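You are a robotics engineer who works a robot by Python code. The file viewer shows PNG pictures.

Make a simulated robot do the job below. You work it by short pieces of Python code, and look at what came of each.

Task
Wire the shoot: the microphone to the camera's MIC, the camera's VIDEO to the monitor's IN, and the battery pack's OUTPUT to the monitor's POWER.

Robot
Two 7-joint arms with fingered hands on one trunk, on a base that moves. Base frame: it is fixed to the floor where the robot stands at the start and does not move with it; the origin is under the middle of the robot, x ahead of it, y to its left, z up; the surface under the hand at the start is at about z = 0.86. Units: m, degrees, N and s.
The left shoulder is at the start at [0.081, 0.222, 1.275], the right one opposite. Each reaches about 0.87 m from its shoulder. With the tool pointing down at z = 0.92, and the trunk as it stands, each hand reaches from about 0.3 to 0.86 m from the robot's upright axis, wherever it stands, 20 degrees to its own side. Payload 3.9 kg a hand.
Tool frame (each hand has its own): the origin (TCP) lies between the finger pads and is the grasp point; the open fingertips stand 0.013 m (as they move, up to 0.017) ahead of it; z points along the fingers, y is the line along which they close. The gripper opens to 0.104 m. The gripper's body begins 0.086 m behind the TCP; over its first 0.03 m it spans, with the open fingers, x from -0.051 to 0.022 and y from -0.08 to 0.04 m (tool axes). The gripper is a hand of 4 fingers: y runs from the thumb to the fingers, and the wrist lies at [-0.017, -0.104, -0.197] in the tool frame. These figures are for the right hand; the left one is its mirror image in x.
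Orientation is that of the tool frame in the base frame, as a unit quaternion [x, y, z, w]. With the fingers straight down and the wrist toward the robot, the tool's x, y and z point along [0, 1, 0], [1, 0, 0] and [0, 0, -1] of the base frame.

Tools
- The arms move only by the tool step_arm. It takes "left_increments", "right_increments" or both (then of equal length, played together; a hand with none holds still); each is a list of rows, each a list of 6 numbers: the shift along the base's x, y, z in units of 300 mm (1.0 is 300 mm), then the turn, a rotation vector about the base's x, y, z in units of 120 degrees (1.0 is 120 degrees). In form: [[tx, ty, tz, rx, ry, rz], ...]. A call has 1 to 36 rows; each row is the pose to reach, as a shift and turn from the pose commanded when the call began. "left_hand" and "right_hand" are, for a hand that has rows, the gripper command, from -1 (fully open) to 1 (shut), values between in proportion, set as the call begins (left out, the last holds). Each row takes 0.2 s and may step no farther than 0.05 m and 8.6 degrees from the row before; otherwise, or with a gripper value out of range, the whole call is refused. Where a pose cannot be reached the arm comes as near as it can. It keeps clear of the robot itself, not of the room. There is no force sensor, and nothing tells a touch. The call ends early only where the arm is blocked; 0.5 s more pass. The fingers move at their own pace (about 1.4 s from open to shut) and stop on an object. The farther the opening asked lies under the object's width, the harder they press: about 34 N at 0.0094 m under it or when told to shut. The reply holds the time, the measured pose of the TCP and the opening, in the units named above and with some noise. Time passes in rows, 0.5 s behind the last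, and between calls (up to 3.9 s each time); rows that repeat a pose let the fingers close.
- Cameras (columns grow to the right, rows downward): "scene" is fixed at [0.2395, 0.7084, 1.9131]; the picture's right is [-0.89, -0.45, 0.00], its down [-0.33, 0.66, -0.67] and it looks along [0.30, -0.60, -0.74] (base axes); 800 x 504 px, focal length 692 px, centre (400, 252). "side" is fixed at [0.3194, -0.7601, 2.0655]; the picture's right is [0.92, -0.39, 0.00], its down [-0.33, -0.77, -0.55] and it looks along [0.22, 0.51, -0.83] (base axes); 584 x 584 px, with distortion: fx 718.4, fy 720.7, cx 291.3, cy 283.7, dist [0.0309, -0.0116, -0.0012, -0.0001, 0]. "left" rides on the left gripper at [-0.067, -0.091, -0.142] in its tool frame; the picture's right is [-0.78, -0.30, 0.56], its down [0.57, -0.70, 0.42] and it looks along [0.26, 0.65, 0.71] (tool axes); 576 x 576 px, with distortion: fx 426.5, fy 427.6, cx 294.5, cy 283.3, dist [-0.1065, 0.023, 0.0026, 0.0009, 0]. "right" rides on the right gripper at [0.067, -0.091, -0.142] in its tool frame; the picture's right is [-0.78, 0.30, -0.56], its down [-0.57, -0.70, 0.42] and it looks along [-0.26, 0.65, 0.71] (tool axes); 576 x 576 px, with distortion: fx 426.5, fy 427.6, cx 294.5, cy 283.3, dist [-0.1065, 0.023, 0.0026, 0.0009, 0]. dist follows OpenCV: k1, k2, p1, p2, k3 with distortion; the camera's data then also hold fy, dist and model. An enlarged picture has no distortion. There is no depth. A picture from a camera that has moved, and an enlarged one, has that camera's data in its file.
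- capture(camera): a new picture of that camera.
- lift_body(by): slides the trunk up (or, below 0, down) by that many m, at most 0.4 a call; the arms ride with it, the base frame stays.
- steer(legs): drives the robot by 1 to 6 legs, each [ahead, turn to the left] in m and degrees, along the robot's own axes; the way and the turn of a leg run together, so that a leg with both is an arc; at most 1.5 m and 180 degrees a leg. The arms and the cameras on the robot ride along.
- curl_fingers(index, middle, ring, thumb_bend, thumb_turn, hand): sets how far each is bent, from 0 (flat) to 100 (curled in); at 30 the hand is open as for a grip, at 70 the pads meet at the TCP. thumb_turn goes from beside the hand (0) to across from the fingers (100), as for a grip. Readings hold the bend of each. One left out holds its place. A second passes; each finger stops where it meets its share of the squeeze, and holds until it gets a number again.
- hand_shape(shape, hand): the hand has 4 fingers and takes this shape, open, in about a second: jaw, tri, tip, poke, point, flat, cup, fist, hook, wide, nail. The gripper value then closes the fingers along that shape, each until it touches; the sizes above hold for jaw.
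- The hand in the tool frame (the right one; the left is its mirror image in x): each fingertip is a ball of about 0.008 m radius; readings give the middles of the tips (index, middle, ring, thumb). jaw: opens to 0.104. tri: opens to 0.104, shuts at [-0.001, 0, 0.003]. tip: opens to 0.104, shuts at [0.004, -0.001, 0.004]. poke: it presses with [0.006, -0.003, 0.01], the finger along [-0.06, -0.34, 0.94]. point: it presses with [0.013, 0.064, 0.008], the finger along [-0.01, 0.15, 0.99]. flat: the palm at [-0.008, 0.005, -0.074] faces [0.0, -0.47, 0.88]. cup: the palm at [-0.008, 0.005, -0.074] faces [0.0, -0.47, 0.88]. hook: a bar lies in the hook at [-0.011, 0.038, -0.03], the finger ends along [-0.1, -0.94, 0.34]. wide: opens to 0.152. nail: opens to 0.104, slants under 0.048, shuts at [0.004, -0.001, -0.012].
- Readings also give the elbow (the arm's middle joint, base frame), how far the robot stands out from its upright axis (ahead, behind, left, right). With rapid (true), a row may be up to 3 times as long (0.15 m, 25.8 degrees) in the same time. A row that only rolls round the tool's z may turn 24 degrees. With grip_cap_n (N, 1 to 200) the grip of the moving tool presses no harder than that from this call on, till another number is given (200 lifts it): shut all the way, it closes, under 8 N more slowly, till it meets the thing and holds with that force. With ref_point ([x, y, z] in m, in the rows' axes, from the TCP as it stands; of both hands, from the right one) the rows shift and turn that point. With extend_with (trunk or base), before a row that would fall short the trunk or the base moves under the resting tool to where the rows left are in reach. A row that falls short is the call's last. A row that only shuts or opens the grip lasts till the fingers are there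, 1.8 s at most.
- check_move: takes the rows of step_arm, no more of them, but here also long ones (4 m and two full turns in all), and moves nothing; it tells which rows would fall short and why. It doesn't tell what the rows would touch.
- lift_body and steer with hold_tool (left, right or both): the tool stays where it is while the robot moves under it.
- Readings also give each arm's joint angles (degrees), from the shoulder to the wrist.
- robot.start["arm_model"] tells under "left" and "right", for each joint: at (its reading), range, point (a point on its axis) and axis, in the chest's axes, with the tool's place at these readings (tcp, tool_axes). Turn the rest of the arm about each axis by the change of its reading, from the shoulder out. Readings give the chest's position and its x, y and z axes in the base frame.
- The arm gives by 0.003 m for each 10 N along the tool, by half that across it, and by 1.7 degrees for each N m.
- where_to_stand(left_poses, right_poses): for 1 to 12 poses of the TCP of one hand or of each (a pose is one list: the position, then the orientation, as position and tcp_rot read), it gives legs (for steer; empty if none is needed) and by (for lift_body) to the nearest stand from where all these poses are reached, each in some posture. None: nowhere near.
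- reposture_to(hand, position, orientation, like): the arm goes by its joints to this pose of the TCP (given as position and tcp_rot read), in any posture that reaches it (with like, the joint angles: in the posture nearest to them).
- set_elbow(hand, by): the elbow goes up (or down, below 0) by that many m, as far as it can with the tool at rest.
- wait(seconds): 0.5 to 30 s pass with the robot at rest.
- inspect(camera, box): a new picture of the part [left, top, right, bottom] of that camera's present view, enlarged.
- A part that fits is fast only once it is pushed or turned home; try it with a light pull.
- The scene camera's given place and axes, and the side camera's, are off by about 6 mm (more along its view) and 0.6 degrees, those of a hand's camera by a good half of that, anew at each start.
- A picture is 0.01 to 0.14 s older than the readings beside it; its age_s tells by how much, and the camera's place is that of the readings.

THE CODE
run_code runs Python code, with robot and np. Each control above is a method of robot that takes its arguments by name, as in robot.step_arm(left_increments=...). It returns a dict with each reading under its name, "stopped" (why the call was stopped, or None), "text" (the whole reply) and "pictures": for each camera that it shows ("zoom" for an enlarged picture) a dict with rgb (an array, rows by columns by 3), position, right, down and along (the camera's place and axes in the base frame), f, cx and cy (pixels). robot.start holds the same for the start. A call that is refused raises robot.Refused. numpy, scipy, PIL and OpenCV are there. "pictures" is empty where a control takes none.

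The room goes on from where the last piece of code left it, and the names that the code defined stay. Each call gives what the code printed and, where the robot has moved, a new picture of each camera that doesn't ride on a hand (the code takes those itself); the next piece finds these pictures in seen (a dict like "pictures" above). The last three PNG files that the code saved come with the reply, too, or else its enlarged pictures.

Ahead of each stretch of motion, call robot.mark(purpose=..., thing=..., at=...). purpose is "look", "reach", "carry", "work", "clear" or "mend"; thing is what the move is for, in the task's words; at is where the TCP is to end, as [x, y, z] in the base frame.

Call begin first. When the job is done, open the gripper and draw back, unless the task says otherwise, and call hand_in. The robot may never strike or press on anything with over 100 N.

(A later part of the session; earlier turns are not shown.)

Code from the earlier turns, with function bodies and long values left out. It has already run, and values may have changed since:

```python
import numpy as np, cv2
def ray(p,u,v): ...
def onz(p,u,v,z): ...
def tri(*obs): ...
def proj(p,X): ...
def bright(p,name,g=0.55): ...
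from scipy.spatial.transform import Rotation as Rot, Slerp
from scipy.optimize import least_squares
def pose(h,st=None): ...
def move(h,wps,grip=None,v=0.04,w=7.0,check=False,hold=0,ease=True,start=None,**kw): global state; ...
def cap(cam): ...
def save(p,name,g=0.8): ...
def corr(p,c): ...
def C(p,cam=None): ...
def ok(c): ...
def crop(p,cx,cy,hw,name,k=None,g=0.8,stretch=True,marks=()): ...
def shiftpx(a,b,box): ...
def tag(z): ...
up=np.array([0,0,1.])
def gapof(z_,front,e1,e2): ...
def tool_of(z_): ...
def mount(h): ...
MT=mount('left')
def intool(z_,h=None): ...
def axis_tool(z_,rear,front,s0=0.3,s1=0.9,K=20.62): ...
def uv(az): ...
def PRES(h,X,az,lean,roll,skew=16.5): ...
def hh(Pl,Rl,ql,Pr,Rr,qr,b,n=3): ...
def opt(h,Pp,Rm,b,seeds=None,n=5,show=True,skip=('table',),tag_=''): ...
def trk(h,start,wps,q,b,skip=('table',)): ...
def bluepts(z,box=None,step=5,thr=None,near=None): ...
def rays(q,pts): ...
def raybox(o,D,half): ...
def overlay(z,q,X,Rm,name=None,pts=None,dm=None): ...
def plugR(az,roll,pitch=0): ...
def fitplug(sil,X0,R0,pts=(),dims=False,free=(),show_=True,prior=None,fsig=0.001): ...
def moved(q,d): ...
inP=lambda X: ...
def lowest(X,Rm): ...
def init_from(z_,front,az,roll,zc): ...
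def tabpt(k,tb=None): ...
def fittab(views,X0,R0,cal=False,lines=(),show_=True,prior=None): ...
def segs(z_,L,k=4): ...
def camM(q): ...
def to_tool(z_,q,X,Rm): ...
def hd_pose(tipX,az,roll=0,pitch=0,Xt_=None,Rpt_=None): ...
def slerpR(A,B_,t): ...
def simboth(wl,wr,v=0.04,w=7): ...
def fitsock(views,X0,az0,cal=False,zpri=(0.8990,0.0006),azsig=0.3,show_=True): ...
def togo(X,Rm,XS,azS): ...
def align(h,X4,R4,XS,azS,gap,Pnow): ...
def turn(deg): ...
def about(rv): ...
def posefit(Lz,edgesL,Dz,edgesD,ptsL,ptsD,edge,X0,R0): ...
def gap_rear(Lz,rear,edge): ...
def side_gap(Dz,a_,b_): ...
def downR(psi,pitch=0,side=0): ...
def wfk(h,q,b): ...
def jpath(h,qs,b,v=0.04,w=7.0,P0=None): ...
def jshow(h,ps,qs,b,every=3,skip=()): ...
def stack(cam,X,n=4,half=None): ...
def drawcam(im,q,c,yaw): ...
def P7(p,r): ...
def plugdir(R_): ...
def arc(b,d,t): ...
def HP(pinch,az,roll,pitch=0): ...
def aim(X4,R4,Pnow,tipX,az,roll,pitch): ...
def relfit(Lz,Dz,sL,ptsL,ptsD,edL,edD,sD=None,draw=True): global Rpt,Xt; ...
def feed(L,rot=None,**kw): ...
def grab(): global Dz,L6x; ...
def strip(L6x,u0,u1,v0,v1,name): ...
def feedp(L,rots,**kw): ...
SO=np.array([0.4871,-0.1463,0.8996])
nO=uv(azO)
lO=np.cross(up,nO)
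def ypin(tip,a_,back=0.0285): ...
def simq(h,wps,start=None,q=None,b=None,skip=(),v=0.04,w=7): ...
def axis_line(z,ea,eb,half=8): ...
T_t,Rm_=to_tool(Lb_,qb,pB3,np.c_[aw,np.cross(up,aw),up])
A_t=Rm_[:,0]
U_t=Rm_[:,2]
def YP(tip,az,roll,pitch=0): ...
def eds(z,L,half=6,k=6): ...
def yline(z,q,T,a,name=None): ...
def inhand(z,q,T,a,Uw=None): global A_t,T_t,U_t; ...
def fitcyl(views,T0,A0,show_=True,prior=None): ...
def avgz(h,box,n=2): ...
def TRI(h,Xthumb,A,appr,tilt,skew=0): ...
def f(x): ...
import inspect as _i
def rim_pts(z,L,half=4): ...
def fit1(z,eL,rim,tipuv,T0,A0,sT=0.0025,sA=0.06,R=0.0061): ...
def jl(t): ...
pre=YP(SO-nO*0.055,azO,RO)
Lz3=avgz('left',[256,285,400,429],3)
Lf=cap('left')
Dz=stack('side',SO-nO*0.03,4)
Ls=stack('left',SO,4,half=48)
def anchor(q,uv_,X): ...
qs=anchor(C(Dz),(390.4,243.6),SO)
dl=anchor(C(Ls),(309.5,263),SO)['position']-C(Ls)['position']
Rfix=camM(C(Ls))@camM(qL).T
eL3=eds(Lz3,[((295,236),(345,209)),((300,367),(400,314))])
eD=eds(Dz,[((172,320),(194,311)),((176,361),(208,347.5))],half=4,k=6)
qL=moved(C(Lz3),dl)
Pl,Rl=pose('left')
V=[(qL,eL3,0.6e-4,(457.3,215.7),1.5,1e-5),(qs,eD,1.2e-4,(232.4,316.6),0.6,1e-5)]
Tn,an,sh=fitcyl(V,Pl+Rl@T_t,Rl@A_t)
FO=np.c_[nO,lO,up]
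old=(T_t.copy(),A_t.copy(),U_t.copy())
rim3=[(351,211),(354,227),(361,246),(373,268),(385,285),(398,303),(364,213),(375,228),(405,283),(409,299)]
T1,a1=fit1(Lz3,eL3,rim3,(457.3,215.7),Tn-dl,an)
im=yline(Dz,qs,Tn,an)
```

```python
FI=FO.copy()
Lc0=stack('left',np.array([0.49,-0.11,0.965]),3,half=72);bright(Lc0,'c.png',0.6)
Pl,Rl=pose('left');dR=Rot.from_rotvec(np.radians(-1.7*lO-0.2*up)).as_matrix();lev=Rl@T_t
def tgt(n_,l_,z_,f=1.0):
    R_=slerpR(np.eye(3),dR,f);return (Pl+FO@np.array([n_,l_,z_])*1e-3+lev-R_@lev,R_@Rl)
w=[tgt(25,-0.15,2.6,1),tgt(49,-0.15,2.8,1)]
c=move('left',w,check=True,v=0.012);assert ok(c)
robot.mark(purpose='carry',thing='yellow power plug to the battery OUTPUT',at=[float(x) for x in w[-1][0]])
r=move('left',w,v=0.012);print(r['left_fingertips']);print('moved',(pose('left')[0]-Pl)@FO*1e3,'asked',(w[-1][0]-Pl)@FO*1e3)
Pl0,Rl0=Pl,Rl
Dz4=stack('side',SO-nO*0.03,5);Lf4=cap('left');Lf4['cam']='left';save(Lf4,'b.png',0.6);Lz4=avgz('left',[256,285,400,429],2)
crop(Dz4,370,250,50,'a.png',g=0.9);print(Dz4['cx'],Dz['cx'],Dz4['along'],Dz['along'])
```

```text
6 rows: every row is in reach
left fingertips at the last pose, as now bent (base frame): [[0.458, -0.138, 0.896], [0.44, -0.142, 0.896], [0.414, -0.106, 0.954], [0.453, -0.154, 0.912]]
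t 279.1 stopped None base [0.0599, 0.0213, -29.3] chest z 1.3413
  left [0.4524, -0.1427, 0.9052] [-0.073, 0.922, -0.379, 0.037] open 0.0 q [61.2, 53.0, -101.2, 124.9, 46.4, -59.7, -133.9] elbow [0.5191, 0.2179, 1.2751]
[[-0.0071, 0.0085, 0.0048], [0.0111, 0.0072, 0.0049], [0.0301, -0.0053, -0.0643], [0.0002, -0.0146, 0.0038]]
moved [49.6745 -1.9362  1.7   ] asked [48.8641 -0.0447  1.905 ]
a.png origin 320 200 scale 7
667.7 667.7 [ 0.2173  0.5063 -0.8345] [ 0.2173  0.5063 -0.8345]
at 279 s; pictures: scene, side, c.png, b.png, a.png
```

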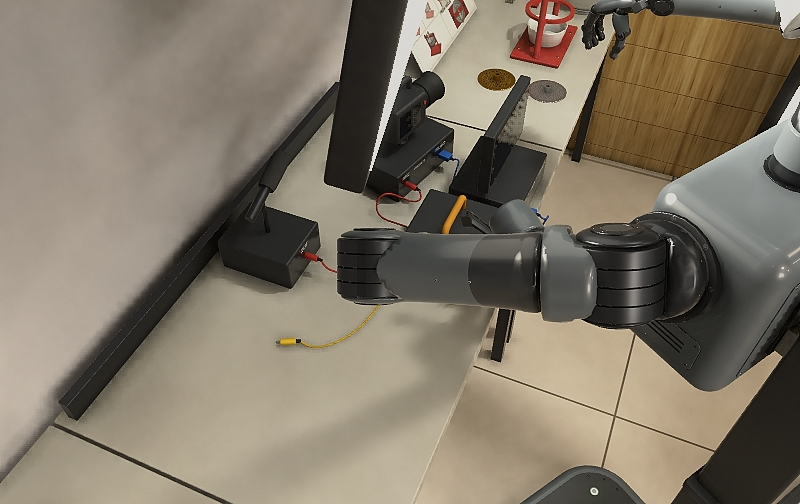

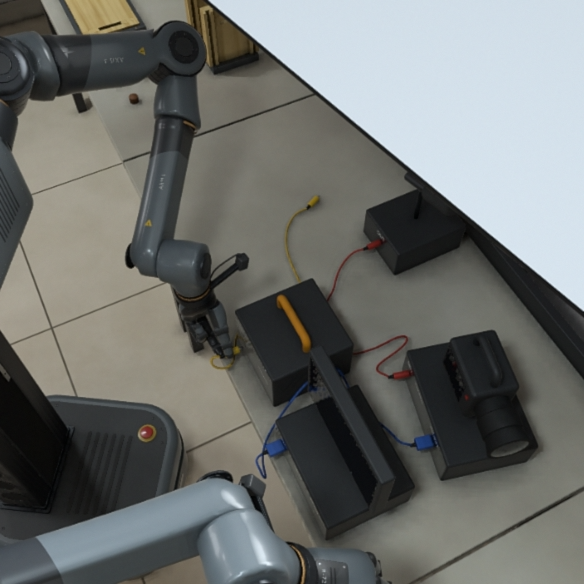

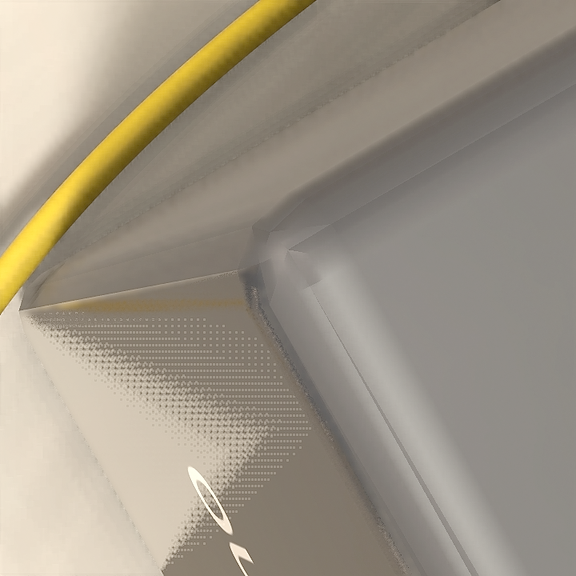

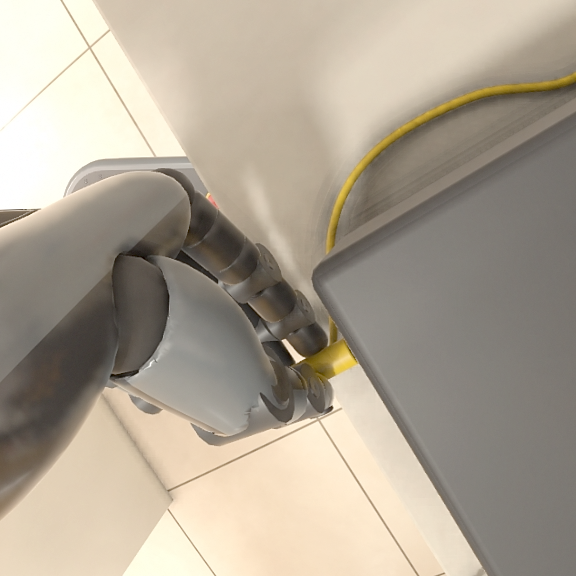

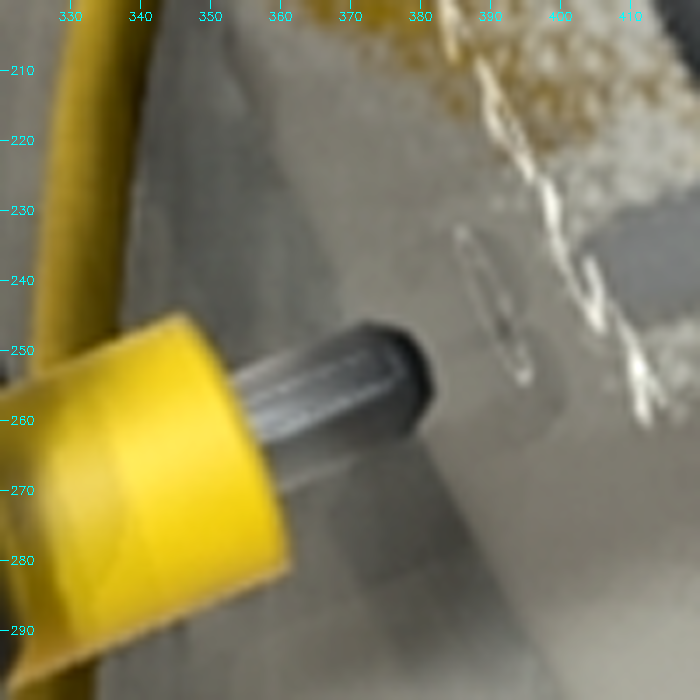

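```python
Xc=onz(moved(C(Lc0),dl),288,251,0.971);print(Xc)
Lc1=stack('left',Xc,3,half=72);crop(Lc1,288,288,120,'a.png',marks=[proj(C(Lc1),Xc)]);print(proj(C(Lc1),Xc));crop(Lc0,288,251,120,'b.png');bright(Lz4,'c.png',0.7)
```

```text
[ 0.4872 -0.1091  0.971 ]
a.png origin 168 168 scale 3
[298.3508 225.4494]
b.png origin 168 131 scale 3
at 279 s; pictures: a.png, b.png, c.png
```

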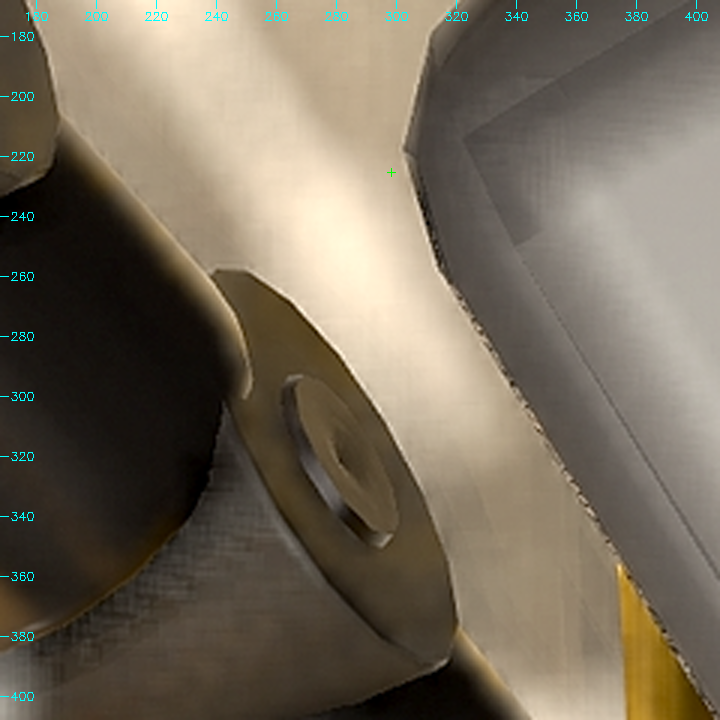

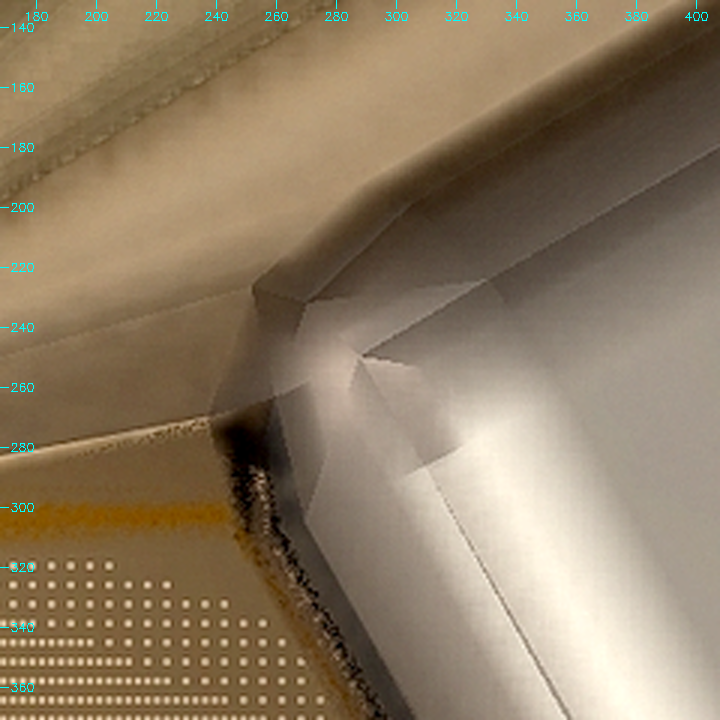

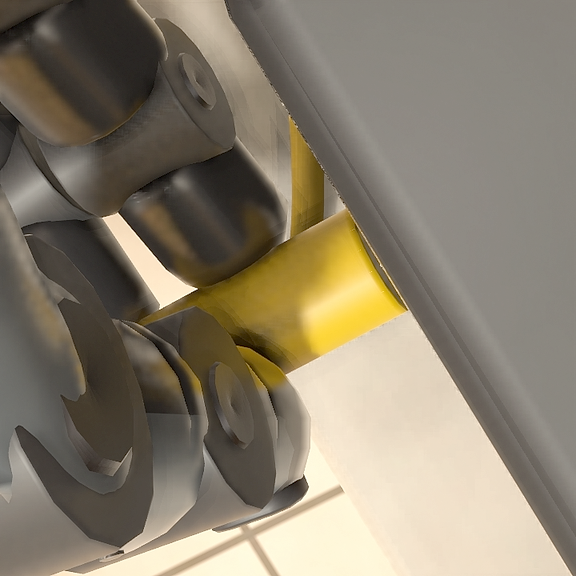

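```python
def solve_tip(Lc,uvc,side_uv,show=True):
    qc=C(Lc);qt=intool(Lc);M=camM(qc)@camM(qt).T
    def f(x):
        Xv=onz(moved(C(Lc0),dl),288,249.5,0.9705+x[3]);dRr=Rot.from_rotvec(x[4:7]).as_matrix()
        Tw=SO+FO@x[:3];q2=dict(qc);q2['position']=Tw+dRr@M@(qt['position']-T_t)
        for k in('right','down','along'): q2[k]=dRr@qc[k]
        return np.r_[(proj(q2,Xv)-uvc)/1.5,(proj(qs,Tw)-side_uv)/0.5,x[3]/0.0012,x[4:7]/np.radians(0.15)]
    s=least_squares(f,np.r_[-0.004,np.zeros(6)],x_scale=1e-3,jac='3-point');cov=np.linalg.inv(s.jac.T@s.jac)
    print('tip (n,l,z)',np.round(s.x[:3]*1e3,2),'sd',np.round(np.sqrt(np.diag(cov))[:3]*1e3,2),'rest',np.round(s.x[3:]*1e3,2),'res',np.round(s.fun,1));return s.x[:3]*1e3
e4=solve_tip(Lc1,(323.5,213),(380.7,252.4))
Pl,Rl=pose('left');a_=Rl@A_t;print('axis az %.1f pitch %.1f'%(np.degrees(np.arctan2(a_[1],a_[0])),np.degrees(np.arcsin(a_[2]))))
a_=camM(C(Lc1))@camM(intool(Lc1)).T@A_t;print('axis az %.1f pitch %.1f'%(np.degrees(np.arctan2(a_[1],a_[0])),np.degrees(np.arcsin(a_[2]))))
print('side px per mm n,l,z',[np.round(proj(qs,SO+FO[:,i]*1e-3)-proj(qs,SO),2) for i in range(3)])
```

```text
tip (n,l,z) [-3.96 -1.14 -0.46] sd [0.16 0.18 0.44] rest [-2.89 -0.96 -2.1   1.24] res [-0.5 -0.  -0.8 -0.1 -2.4 -0.4 -0.8  0.5]
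axis az 3.6 pitch -0.3
axis az 3.4 pitch -0.4
side px per mm n,l,z [array([ 2.95, -1.28]), array([-1.35, -2.56]), array([-0.18, -1.55])]
at 279 s; pictures: none, as the robot has not moved
```

```python
robot.mark(purpose='work',thing='yellow power plug into the battery OUTPUT',at=[float(x) for x in pose('left')[0]+nO*0.0135])
r=feed([[1.0,1.2,0.5],[3.0,1.3,0.5]])
def look():
    global Dz5,Lc2,Lz5
    Dz5=stack('side',SO-nO*0.03,5);Lc2=stack('left',Xc,2,half=72);Lz5=avgz('left',[256,285,400,429],2)
    crop(Dz5,370,250,50,'a.png',g=0.9,marks=[(390.4,243.6)]);crop(Lc2,288,288,120,'b.png');bright(Lz5,'c.png',0.7)
look()
```

```text
t 280.1 stopped None base [0.0599, 0.0213, -29.3] chest z 1.3413
  left [0.4546, -0.1417, 0.9067] [-0.073, 0.922, -0.379, 0.037] open 0.0 q [61.3, 53.5, -101.2, 125.0, 46.7, -59.4, -134.4] elbow [0.5202, 0.2188, 1.2738]
  tips [-0.0071, 0.0085, 0.0048] [0.0002, -0.0146, 0.0038]
a.png origin 320 200 scale 7
b.png origin 168 168 scale 3
at 280 s; pictures: scene, side, a.png, b.png, c.png
```

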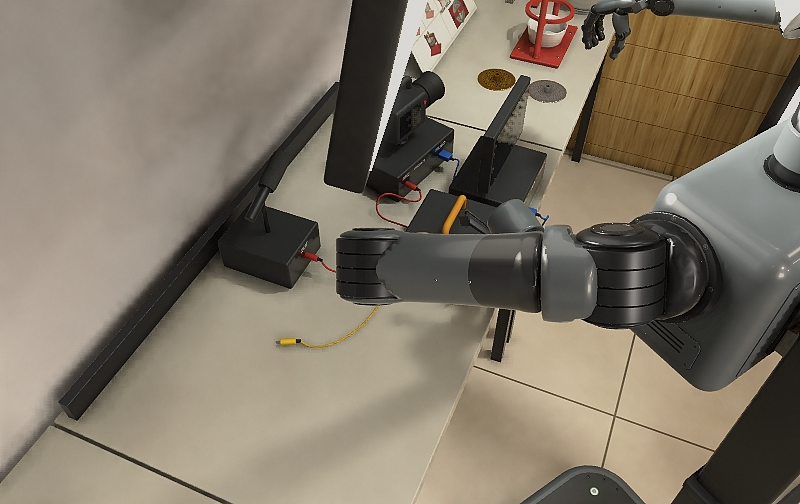

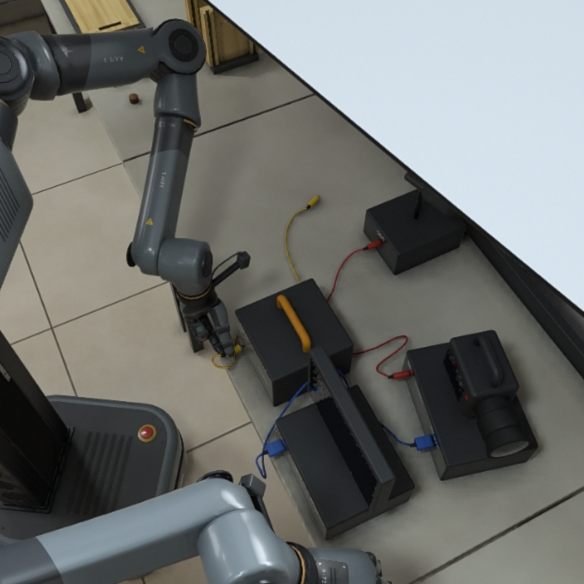

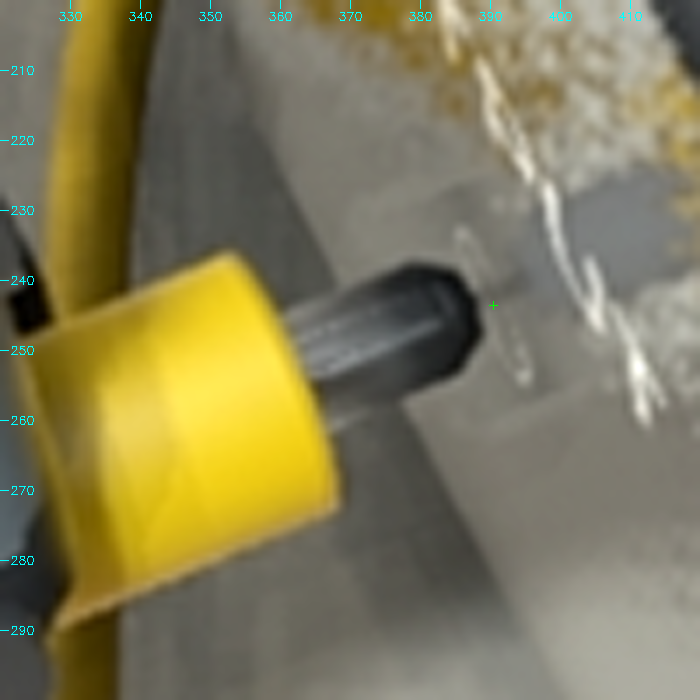

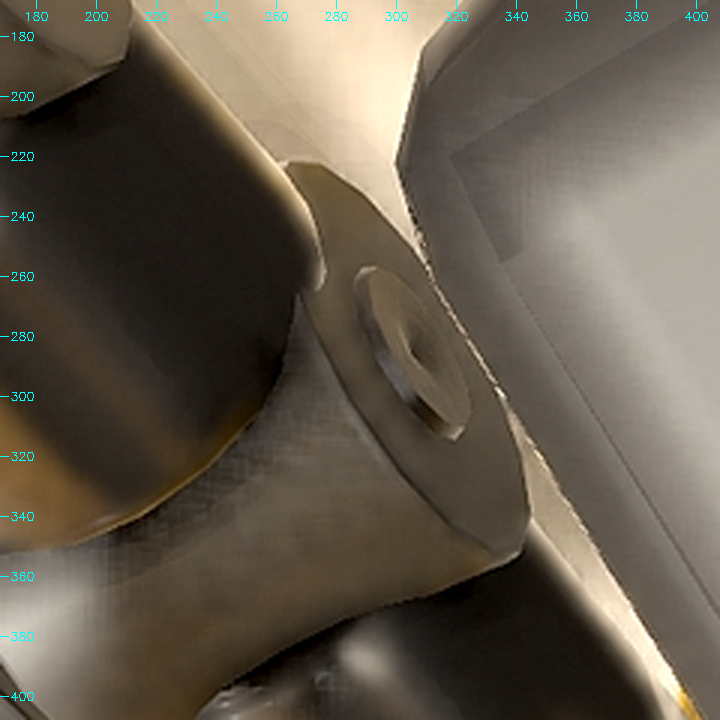

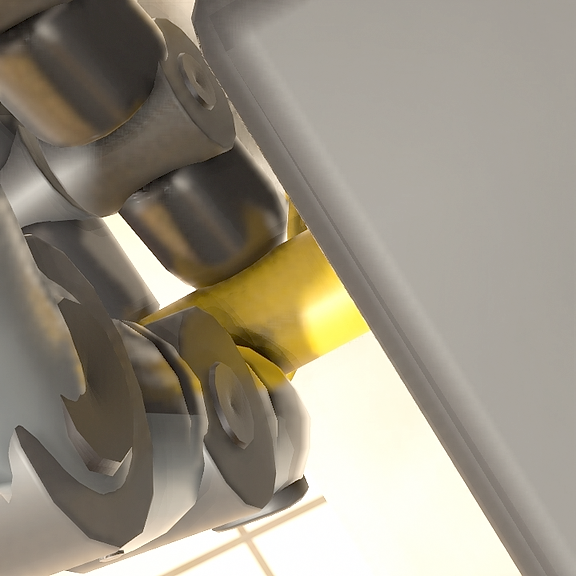

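```python
e5=solve_tip(Lc2,(319,217),(387.5,243.8))
assert abs(e5[1])<0.7 and abs(e5[2])<0.9
r=feed([[2,-e5[1]*0.7,-e5[2]*0.7],[4,-e5[1]*0.7,-e5[2]*0.7],[5.5,-e5[1]*0.7,-e5[2]*0.7]]);print(r['left_fingertips'])
look()
```

```text
tip (n,l,z) [-1.    0.16  0.47] sd [0.16 0.18 0.43] rest [-2.75 -0.92 -1.89  1.05] res [-0.4 -0.  -0.7 -0.1 -2.3 -0.4 -0.7  0.4]
t 281.2 stopped None base [0.0598, 0.0213, -29.3] chest z 1.3424
  left [0.4586, -0.1393, 0.906] [-0.072, 0.922, -0.379, 0.035] open 0.0 q [61.5, 53.7, -101.1, 124.6, 47.3, -59.0, -135.1] elbow [0.5202, 0.2237, 1.2766]
  tips [-0.0071, 0.0085, 0.0048] [0.001, -0.0124, 0.0042]
[[-0.0071, 0.0085, 0.0048], [0.0111, 0.0072, 0.0049], [0.0301, -0.0053, -0.0643], [0.001, -0.0124, 0.0042]]
a.png origin 320 200 scale 7
b.png origin 168 168 scale 3
at 281 s; pictures: scene, side, a.png, b.png, c.png
```

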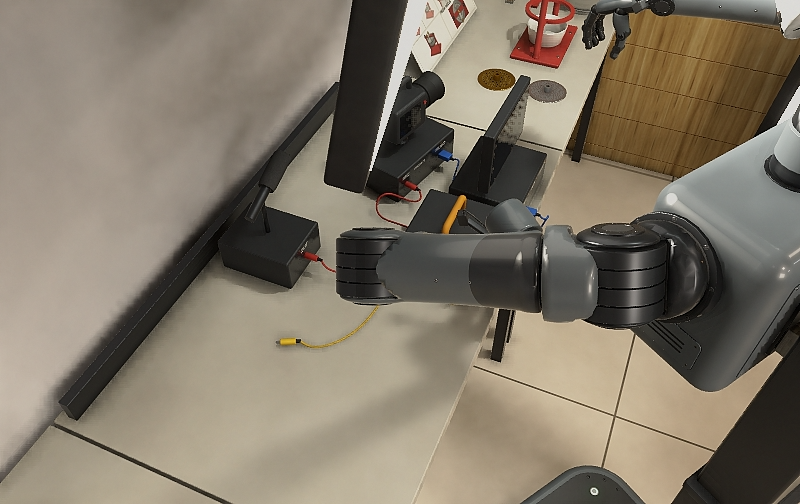

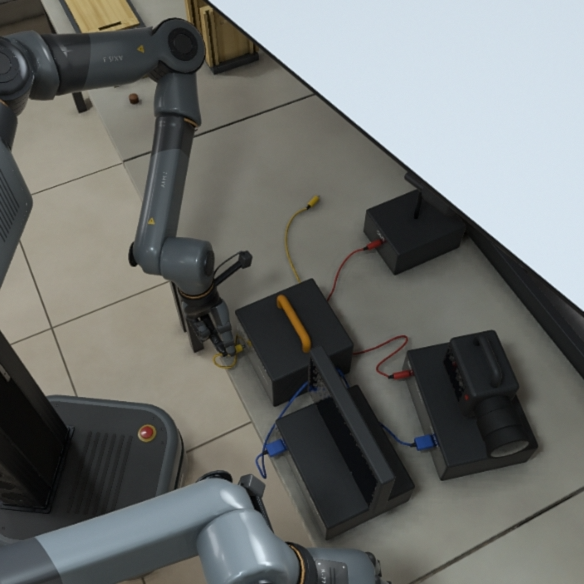

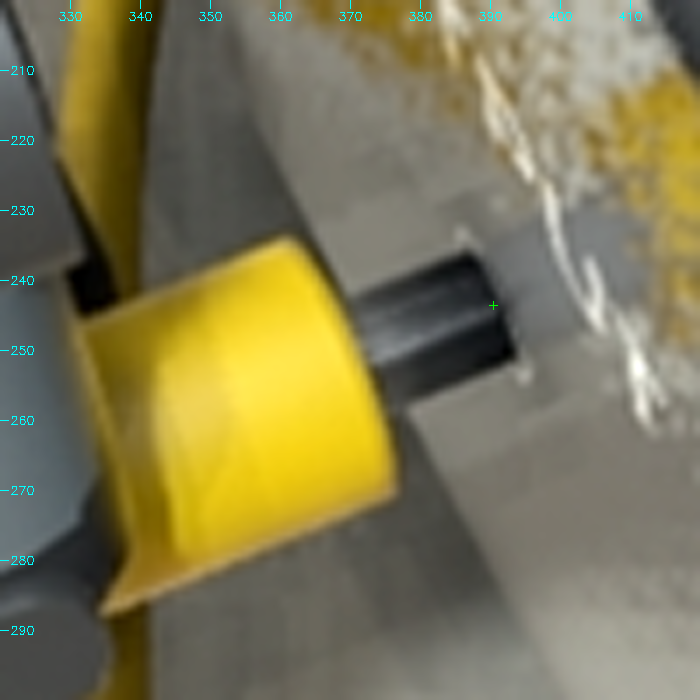

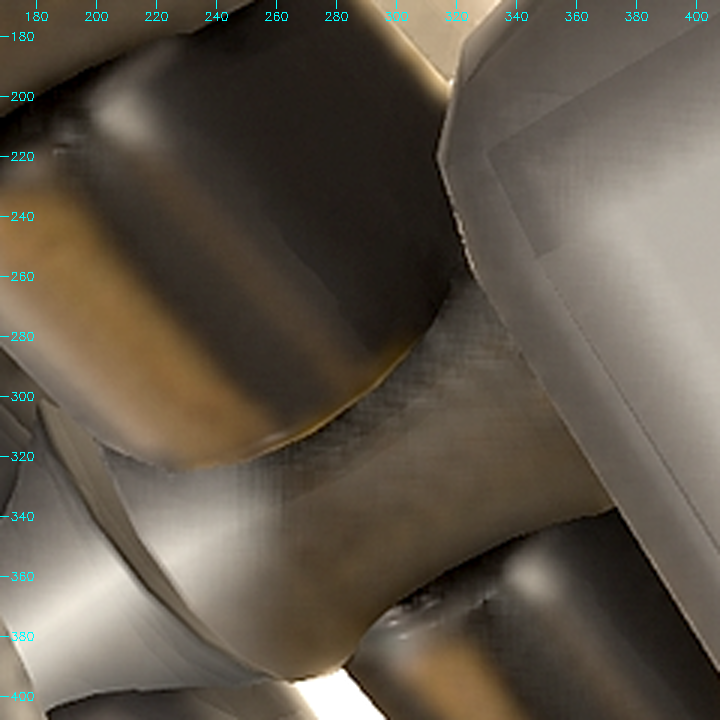

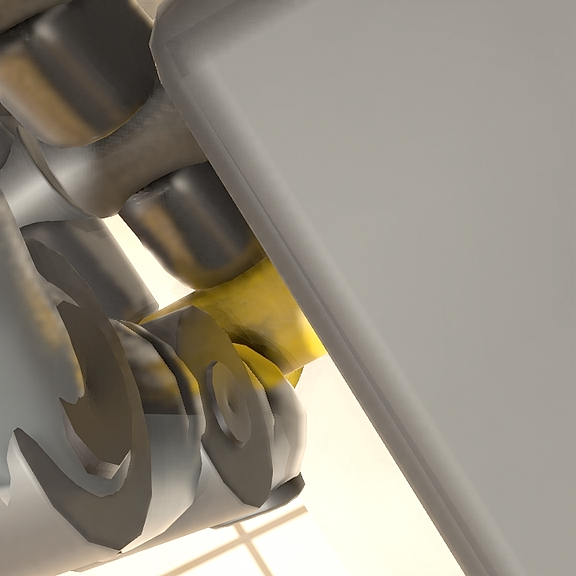

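```python
r=feed([[1.5,-0.4,-0.1],[3,-0.8,-0.2],[4.5,-1.1,-0.3]],grip=1,grip_cap_n=13);print(r['left_fingertips'])
look()
```

```text
t 282.3 stopped None base [0.0598, 0.0213, -29.3] chest z 1.3421
  left [0.4609, -0.1407, 0.9052] [-0.072, 0.923, -0.378, 0.033] open 0.0 q [61.6, 53.7, -101.0, 124.0, 48.0, -58.5, -135.8] elbow [0.5202, 0.2237, 1.2766]
  tips [-0.0071, 0.0085, 0.0048] [0.001, -0.0143, 0.0045]
[[-0.0071, 0.0085, 0.0048], [0.0111, 0.0072, 0.0049], [0.0299, -0.0059, -0.0605], [0.001, -0.0143, 0.0045]]
a.png origin 320 200 scale 7
b.png origin 168 168 scale 3
at 282 s; pictures: scene, side, a.png, b.png, c.png
```

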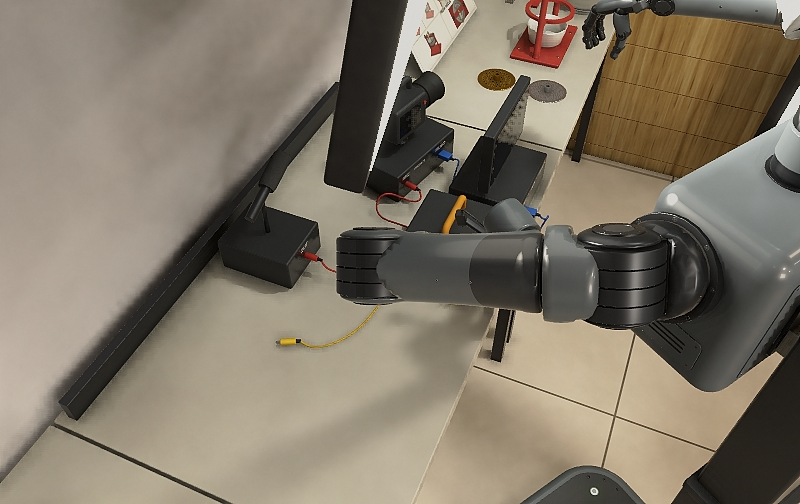

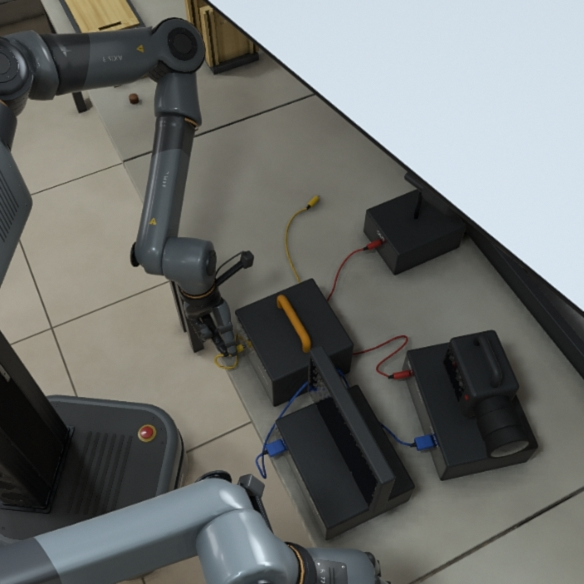

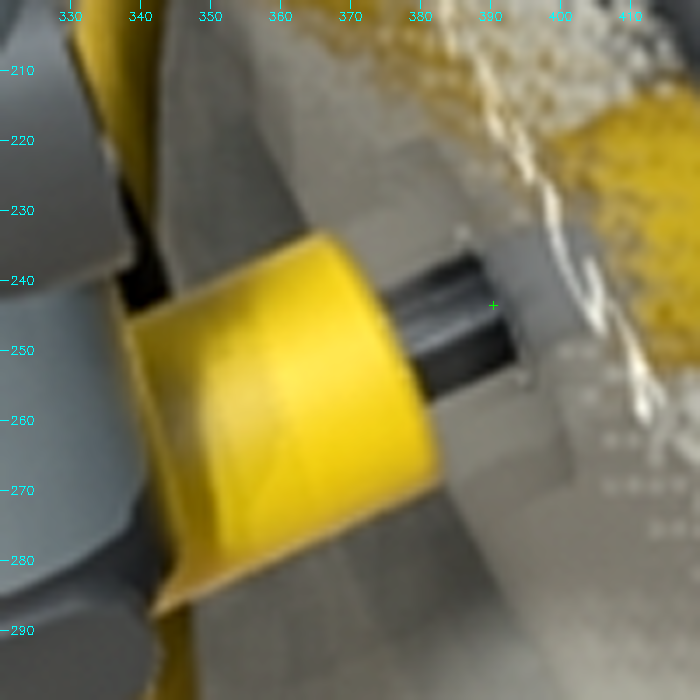

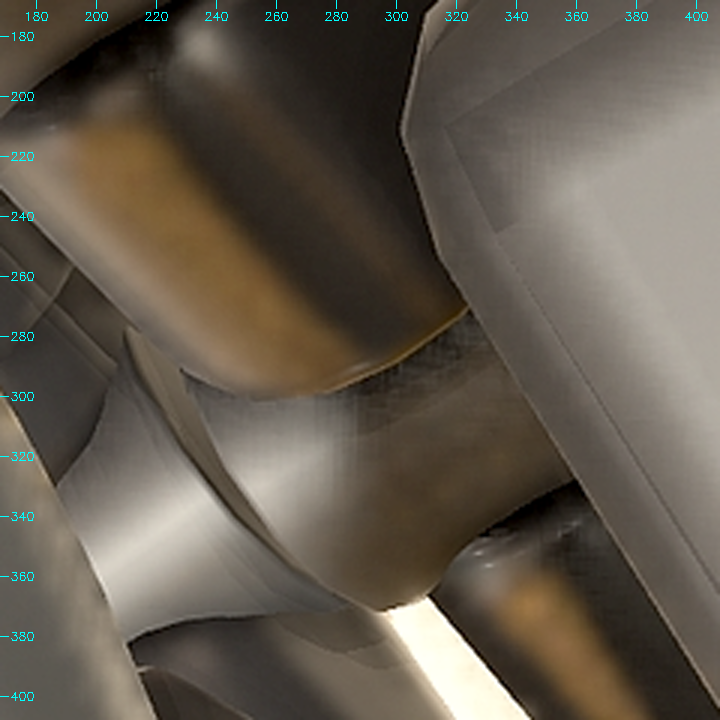

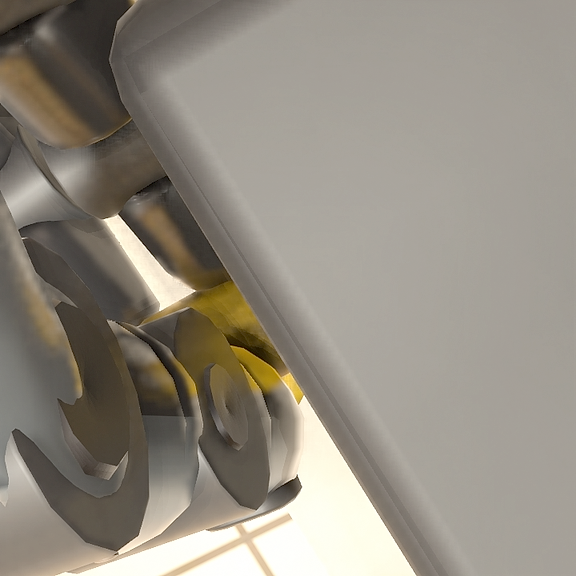

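```python
r=feed([[2,-0.2,0],[4,-0.3,0],[6,-0.4,0]],grip=1,grip_cap_n=17);print(r['left_fingertips'])
def look():
    global Dz5,Lz5
    Dz5=stack('side',SO-nO*0.03,5);Lz5=avgz('left',[256,285,400,429],2)
    crop(Dz5,370,250,50,'a.png',g=0.9,marks=[(390.4,243.6)]);crop(Dz5,330,240,130,'b.png');bright(Lz5,'c.png',0.7)
    print('battery shift px',shiftpx(Dz,Dz5,(455,350,584,500)))
look()
```

```text
t 283.1 stopped None base [0.0598, 0.0213, -29.3] chest z 1.3414
  left [0.4631, -0.141, 0.9056] [-0.071, 0.923, -0.378, 0.031] open 0.0 q [61.8, 54.1, -100.9, 123.9, 48.8, -58.1, -136.6] elbow [0.5216, 0.2228, 1.2774]
  tips [-0.0071, 0.0085, 0.0048] [0.0012, -0.0132, 0.0038]
[[-0.0071, 0.0085, 0.0048], [0.0111, 0.0072, 0.0049], [0.029, -0.0072, -0.0573], [0.0012, -0.0132, 0.0038]]
a.png origin 320 200 scale 7
b.png origin 200 110 scale 2
battery shift px ((0.5290894800976673, -0.1004164820110276), 1.0374370324405624)
at 283 s; pictures: scene, side, a.png, b.png, c.png
```

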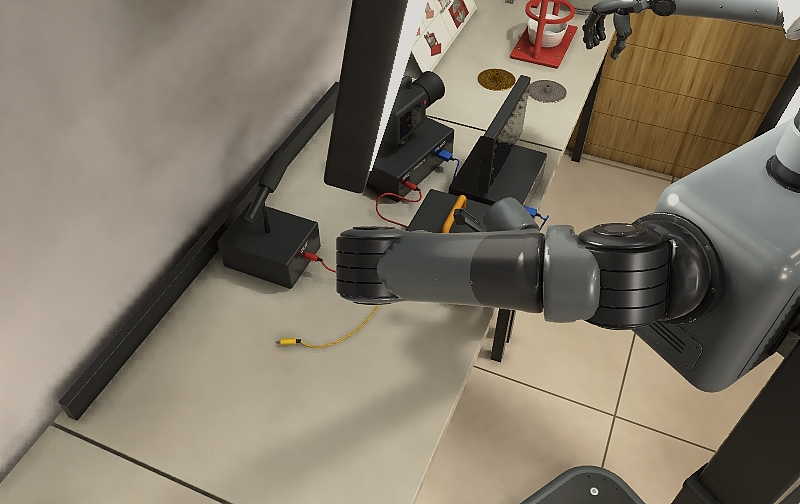

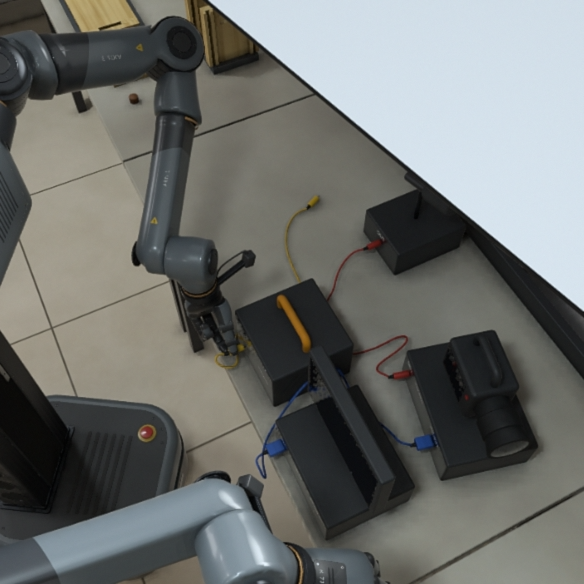

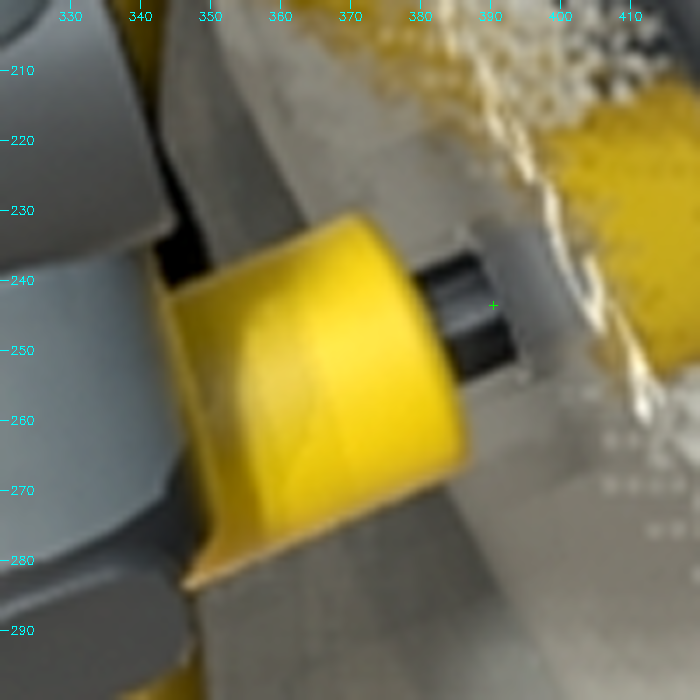

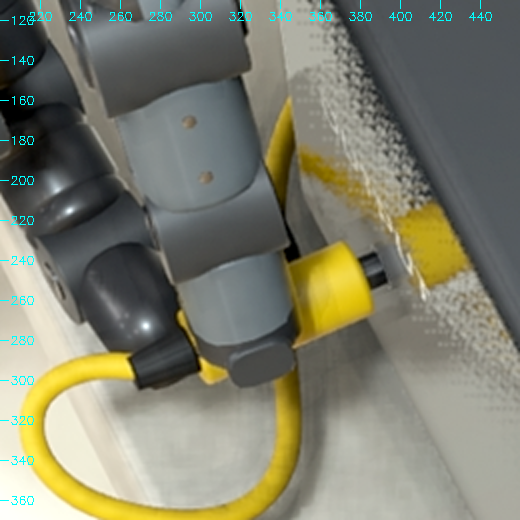

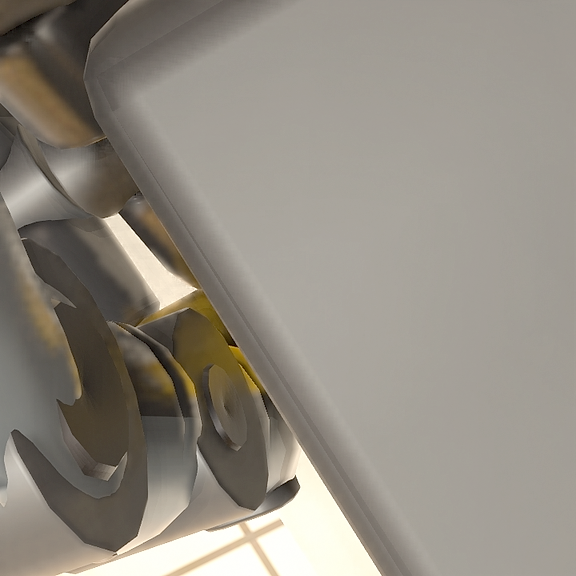

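```python
r=feed([[1,0,1.5],[2,0.8,0.8],[3,0,-0.8],[3.5,-0.8,0.3],[4,0,0.7]],grip=1,grip_cap_n=20);print(r['left_fingertips'])
look()
```

```text
t 284.3 stopped None base [0.0599, 0.0213, -29.3] chest z 1.3414
  left [0.4672, -0.139, 0.9051] [-0.071, 0.923, -0.377, 0.031] open 0.0 q [62.0, 54.3, -100.8, 123.4, 49.4, -57.8, -137.4] elbow [0.5219, 0.2195, 1.28]
  tips [-0.0071, 0.0085, 0.0048] [0.0008, -0.0133, 0.0035]
[[-0.0071, 0.0085, 0.0048], [0.0112, 0.0086, 0.0049], [0.029, -0.0072, -0.0573], [0.0008, -0.0133, 0.0035]]
a.png origin 320 200 scale 7
b.png origin 200 110 scale 2
battery shift px ((0.48155132128721334, -0.15846260046194516), 0.9829156382996359)
at 284 s; pictures: scene, side, a.png, b.png, c.png
```

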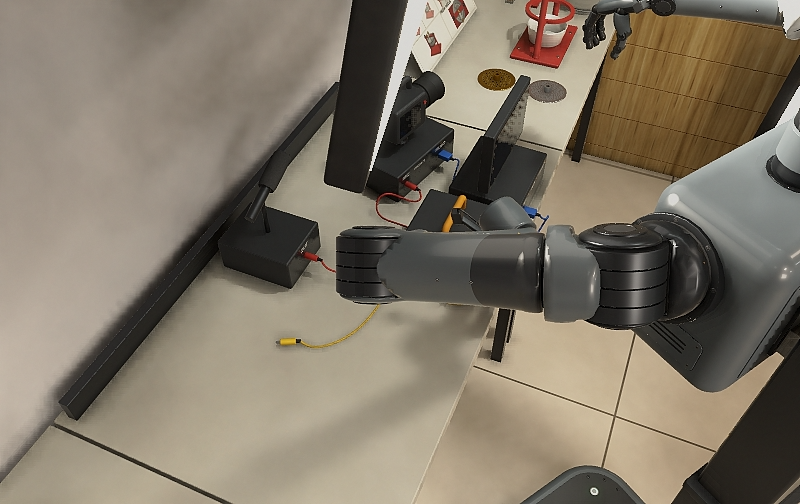

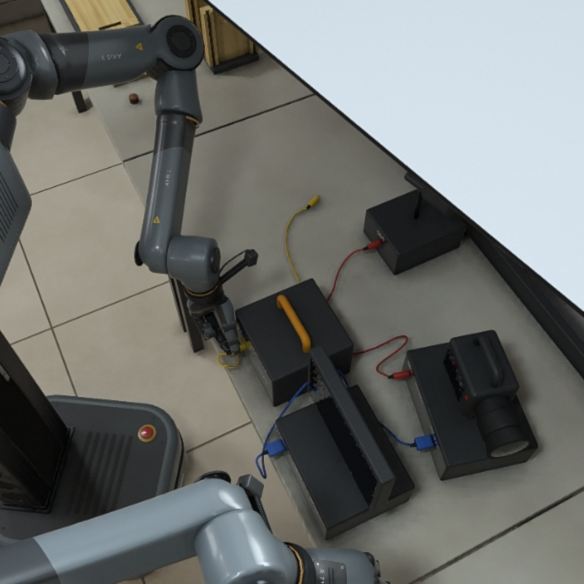

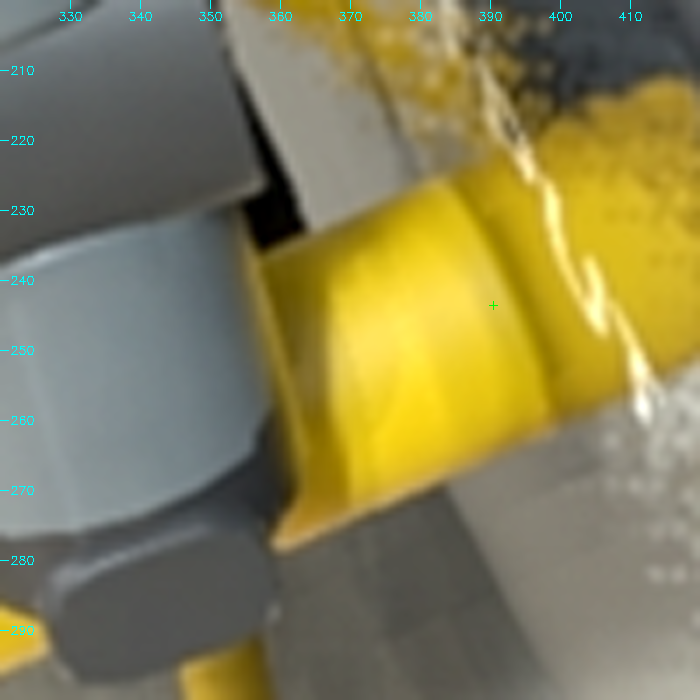

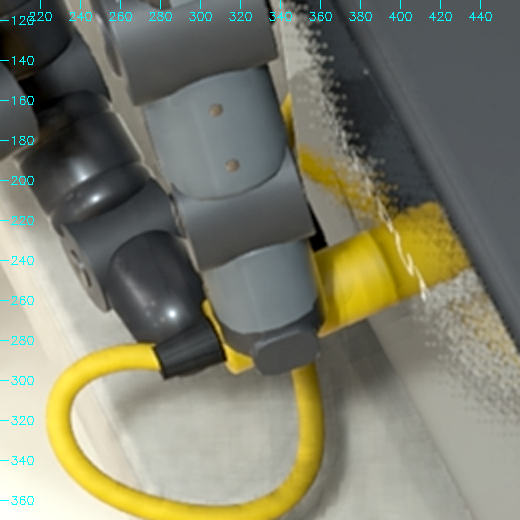

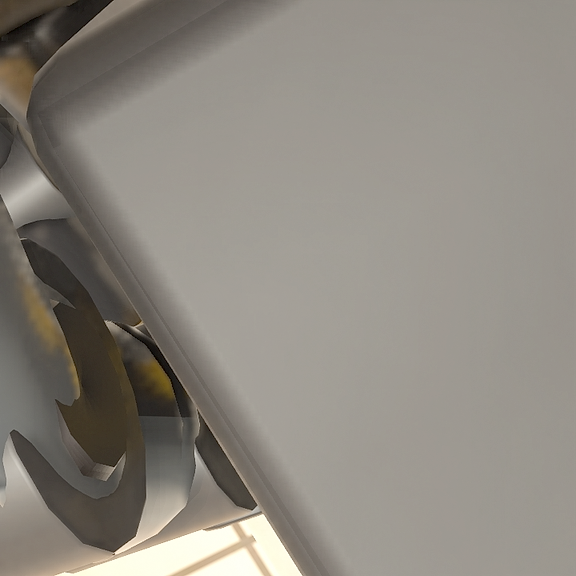

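```python
Dhome=Dz5
r=feed([[-4,0.6,0],[-8,1.2,0]],grip=1,grip_cap_n=12)
r=feed([[-2,0.1,0],[-4,0.2,0]],grip=1,grip_cap_n=6);print(r['left_fingertips'])
look()
```

```text
t 285.2 stopped None base [0.06, 0.0212, -29.3] chest z 1.3413
  left [0.4655, -0.1396, 0.9053] [-0.073, 0.922, -0.378, 0.036] open 0.0 q [61.8, 54.2, -100.9, 123.9, 48.2, -58.4, -136.2] elbow [0.5193, 0.2214, 1.2802]
  tips [-0.0071, 0.0085, 0.0048] [0.0006, -0.0129, 0.0035]
t 285.9 stopped None base [0.0599, 0.0212, -29.3] chest z 1.3403
  left [0.4653, -0.1396, 0.9046] [-0.073, 0.922, -0.378, 0.038] open 0.0 q [61.7, 54.0, -101.0, 124.1, 47.6, -58.8, -135.6] elbow [0.5224, 0.2171, 1.2771]
  tips [-0.0071, 0.0085, 0.0048] [0.0006, -0.0129, 0.0035]
[[-0.0071, 0.0085, 0.0048], [0.0113, 0.007, 0.0057], [0.0298, -0.0066, -0.0613], [0.0006, -0.0129, 0.0035]]
a.png origin 320 200 scale 7
b.png origin 200 110 scale 2
battery shift px ((0.48614259191653275, -0.08212169121648571), 0.9953847648714795)
at 286 s; pictures: scene, side, a.png, b.png, c.png
```

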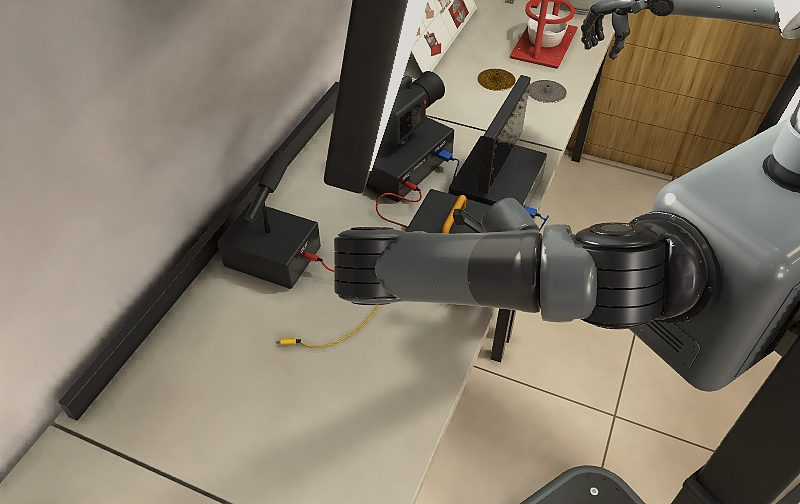

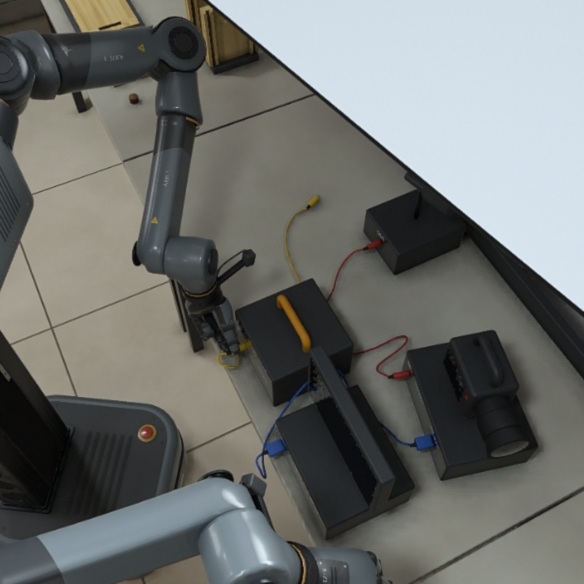

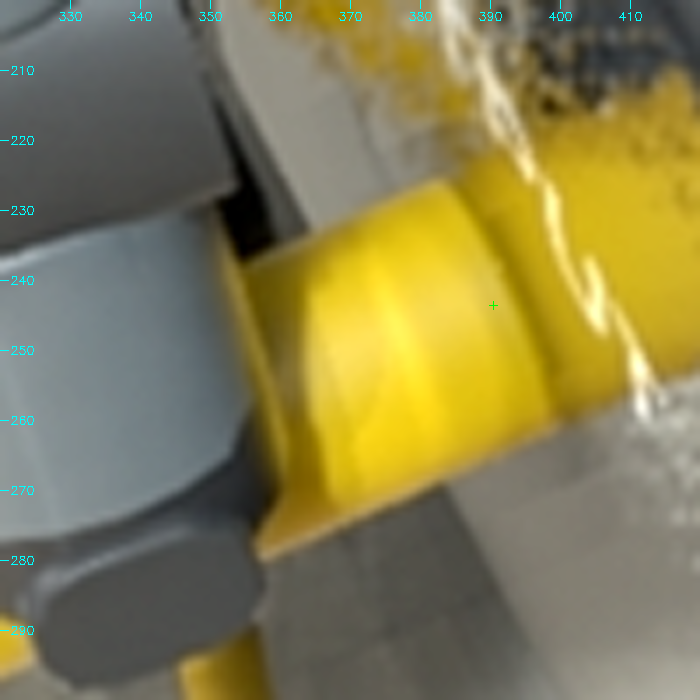

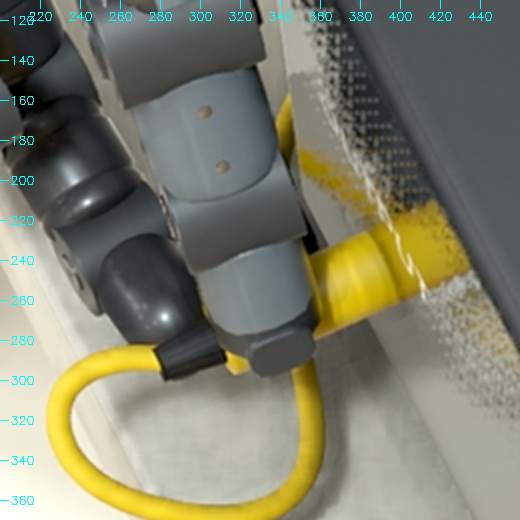

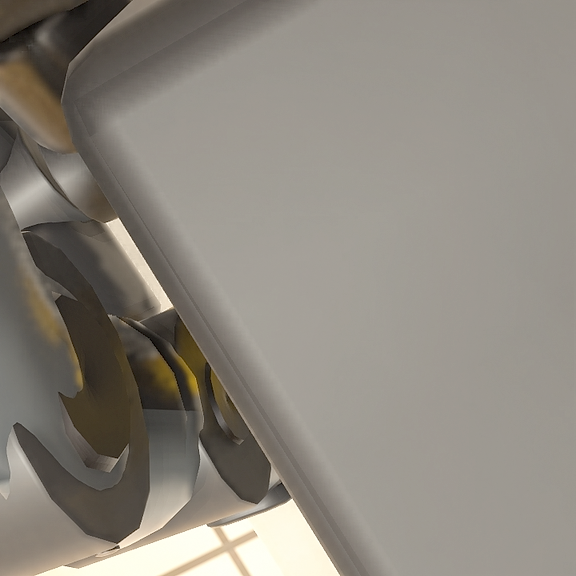

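```python
Y0=np.array([0.757,0.14,0.866])
Sy=stack('scene',Y0,4);Dy=stack('side',Y0,4)
crop(Sy,400,252,110,'a.png');crop(Dy,292,292,110,'b.png')
print(proj(C(Sy),Y0),proj(C(Dy),Y0))
```

```text
a.png origin 290 142 scale 3
b.png origin 182 182 scale 3
[405.6278 266.0039] [301.0784 288.3031]
at 286 s; pictures: a.png, b.png
```

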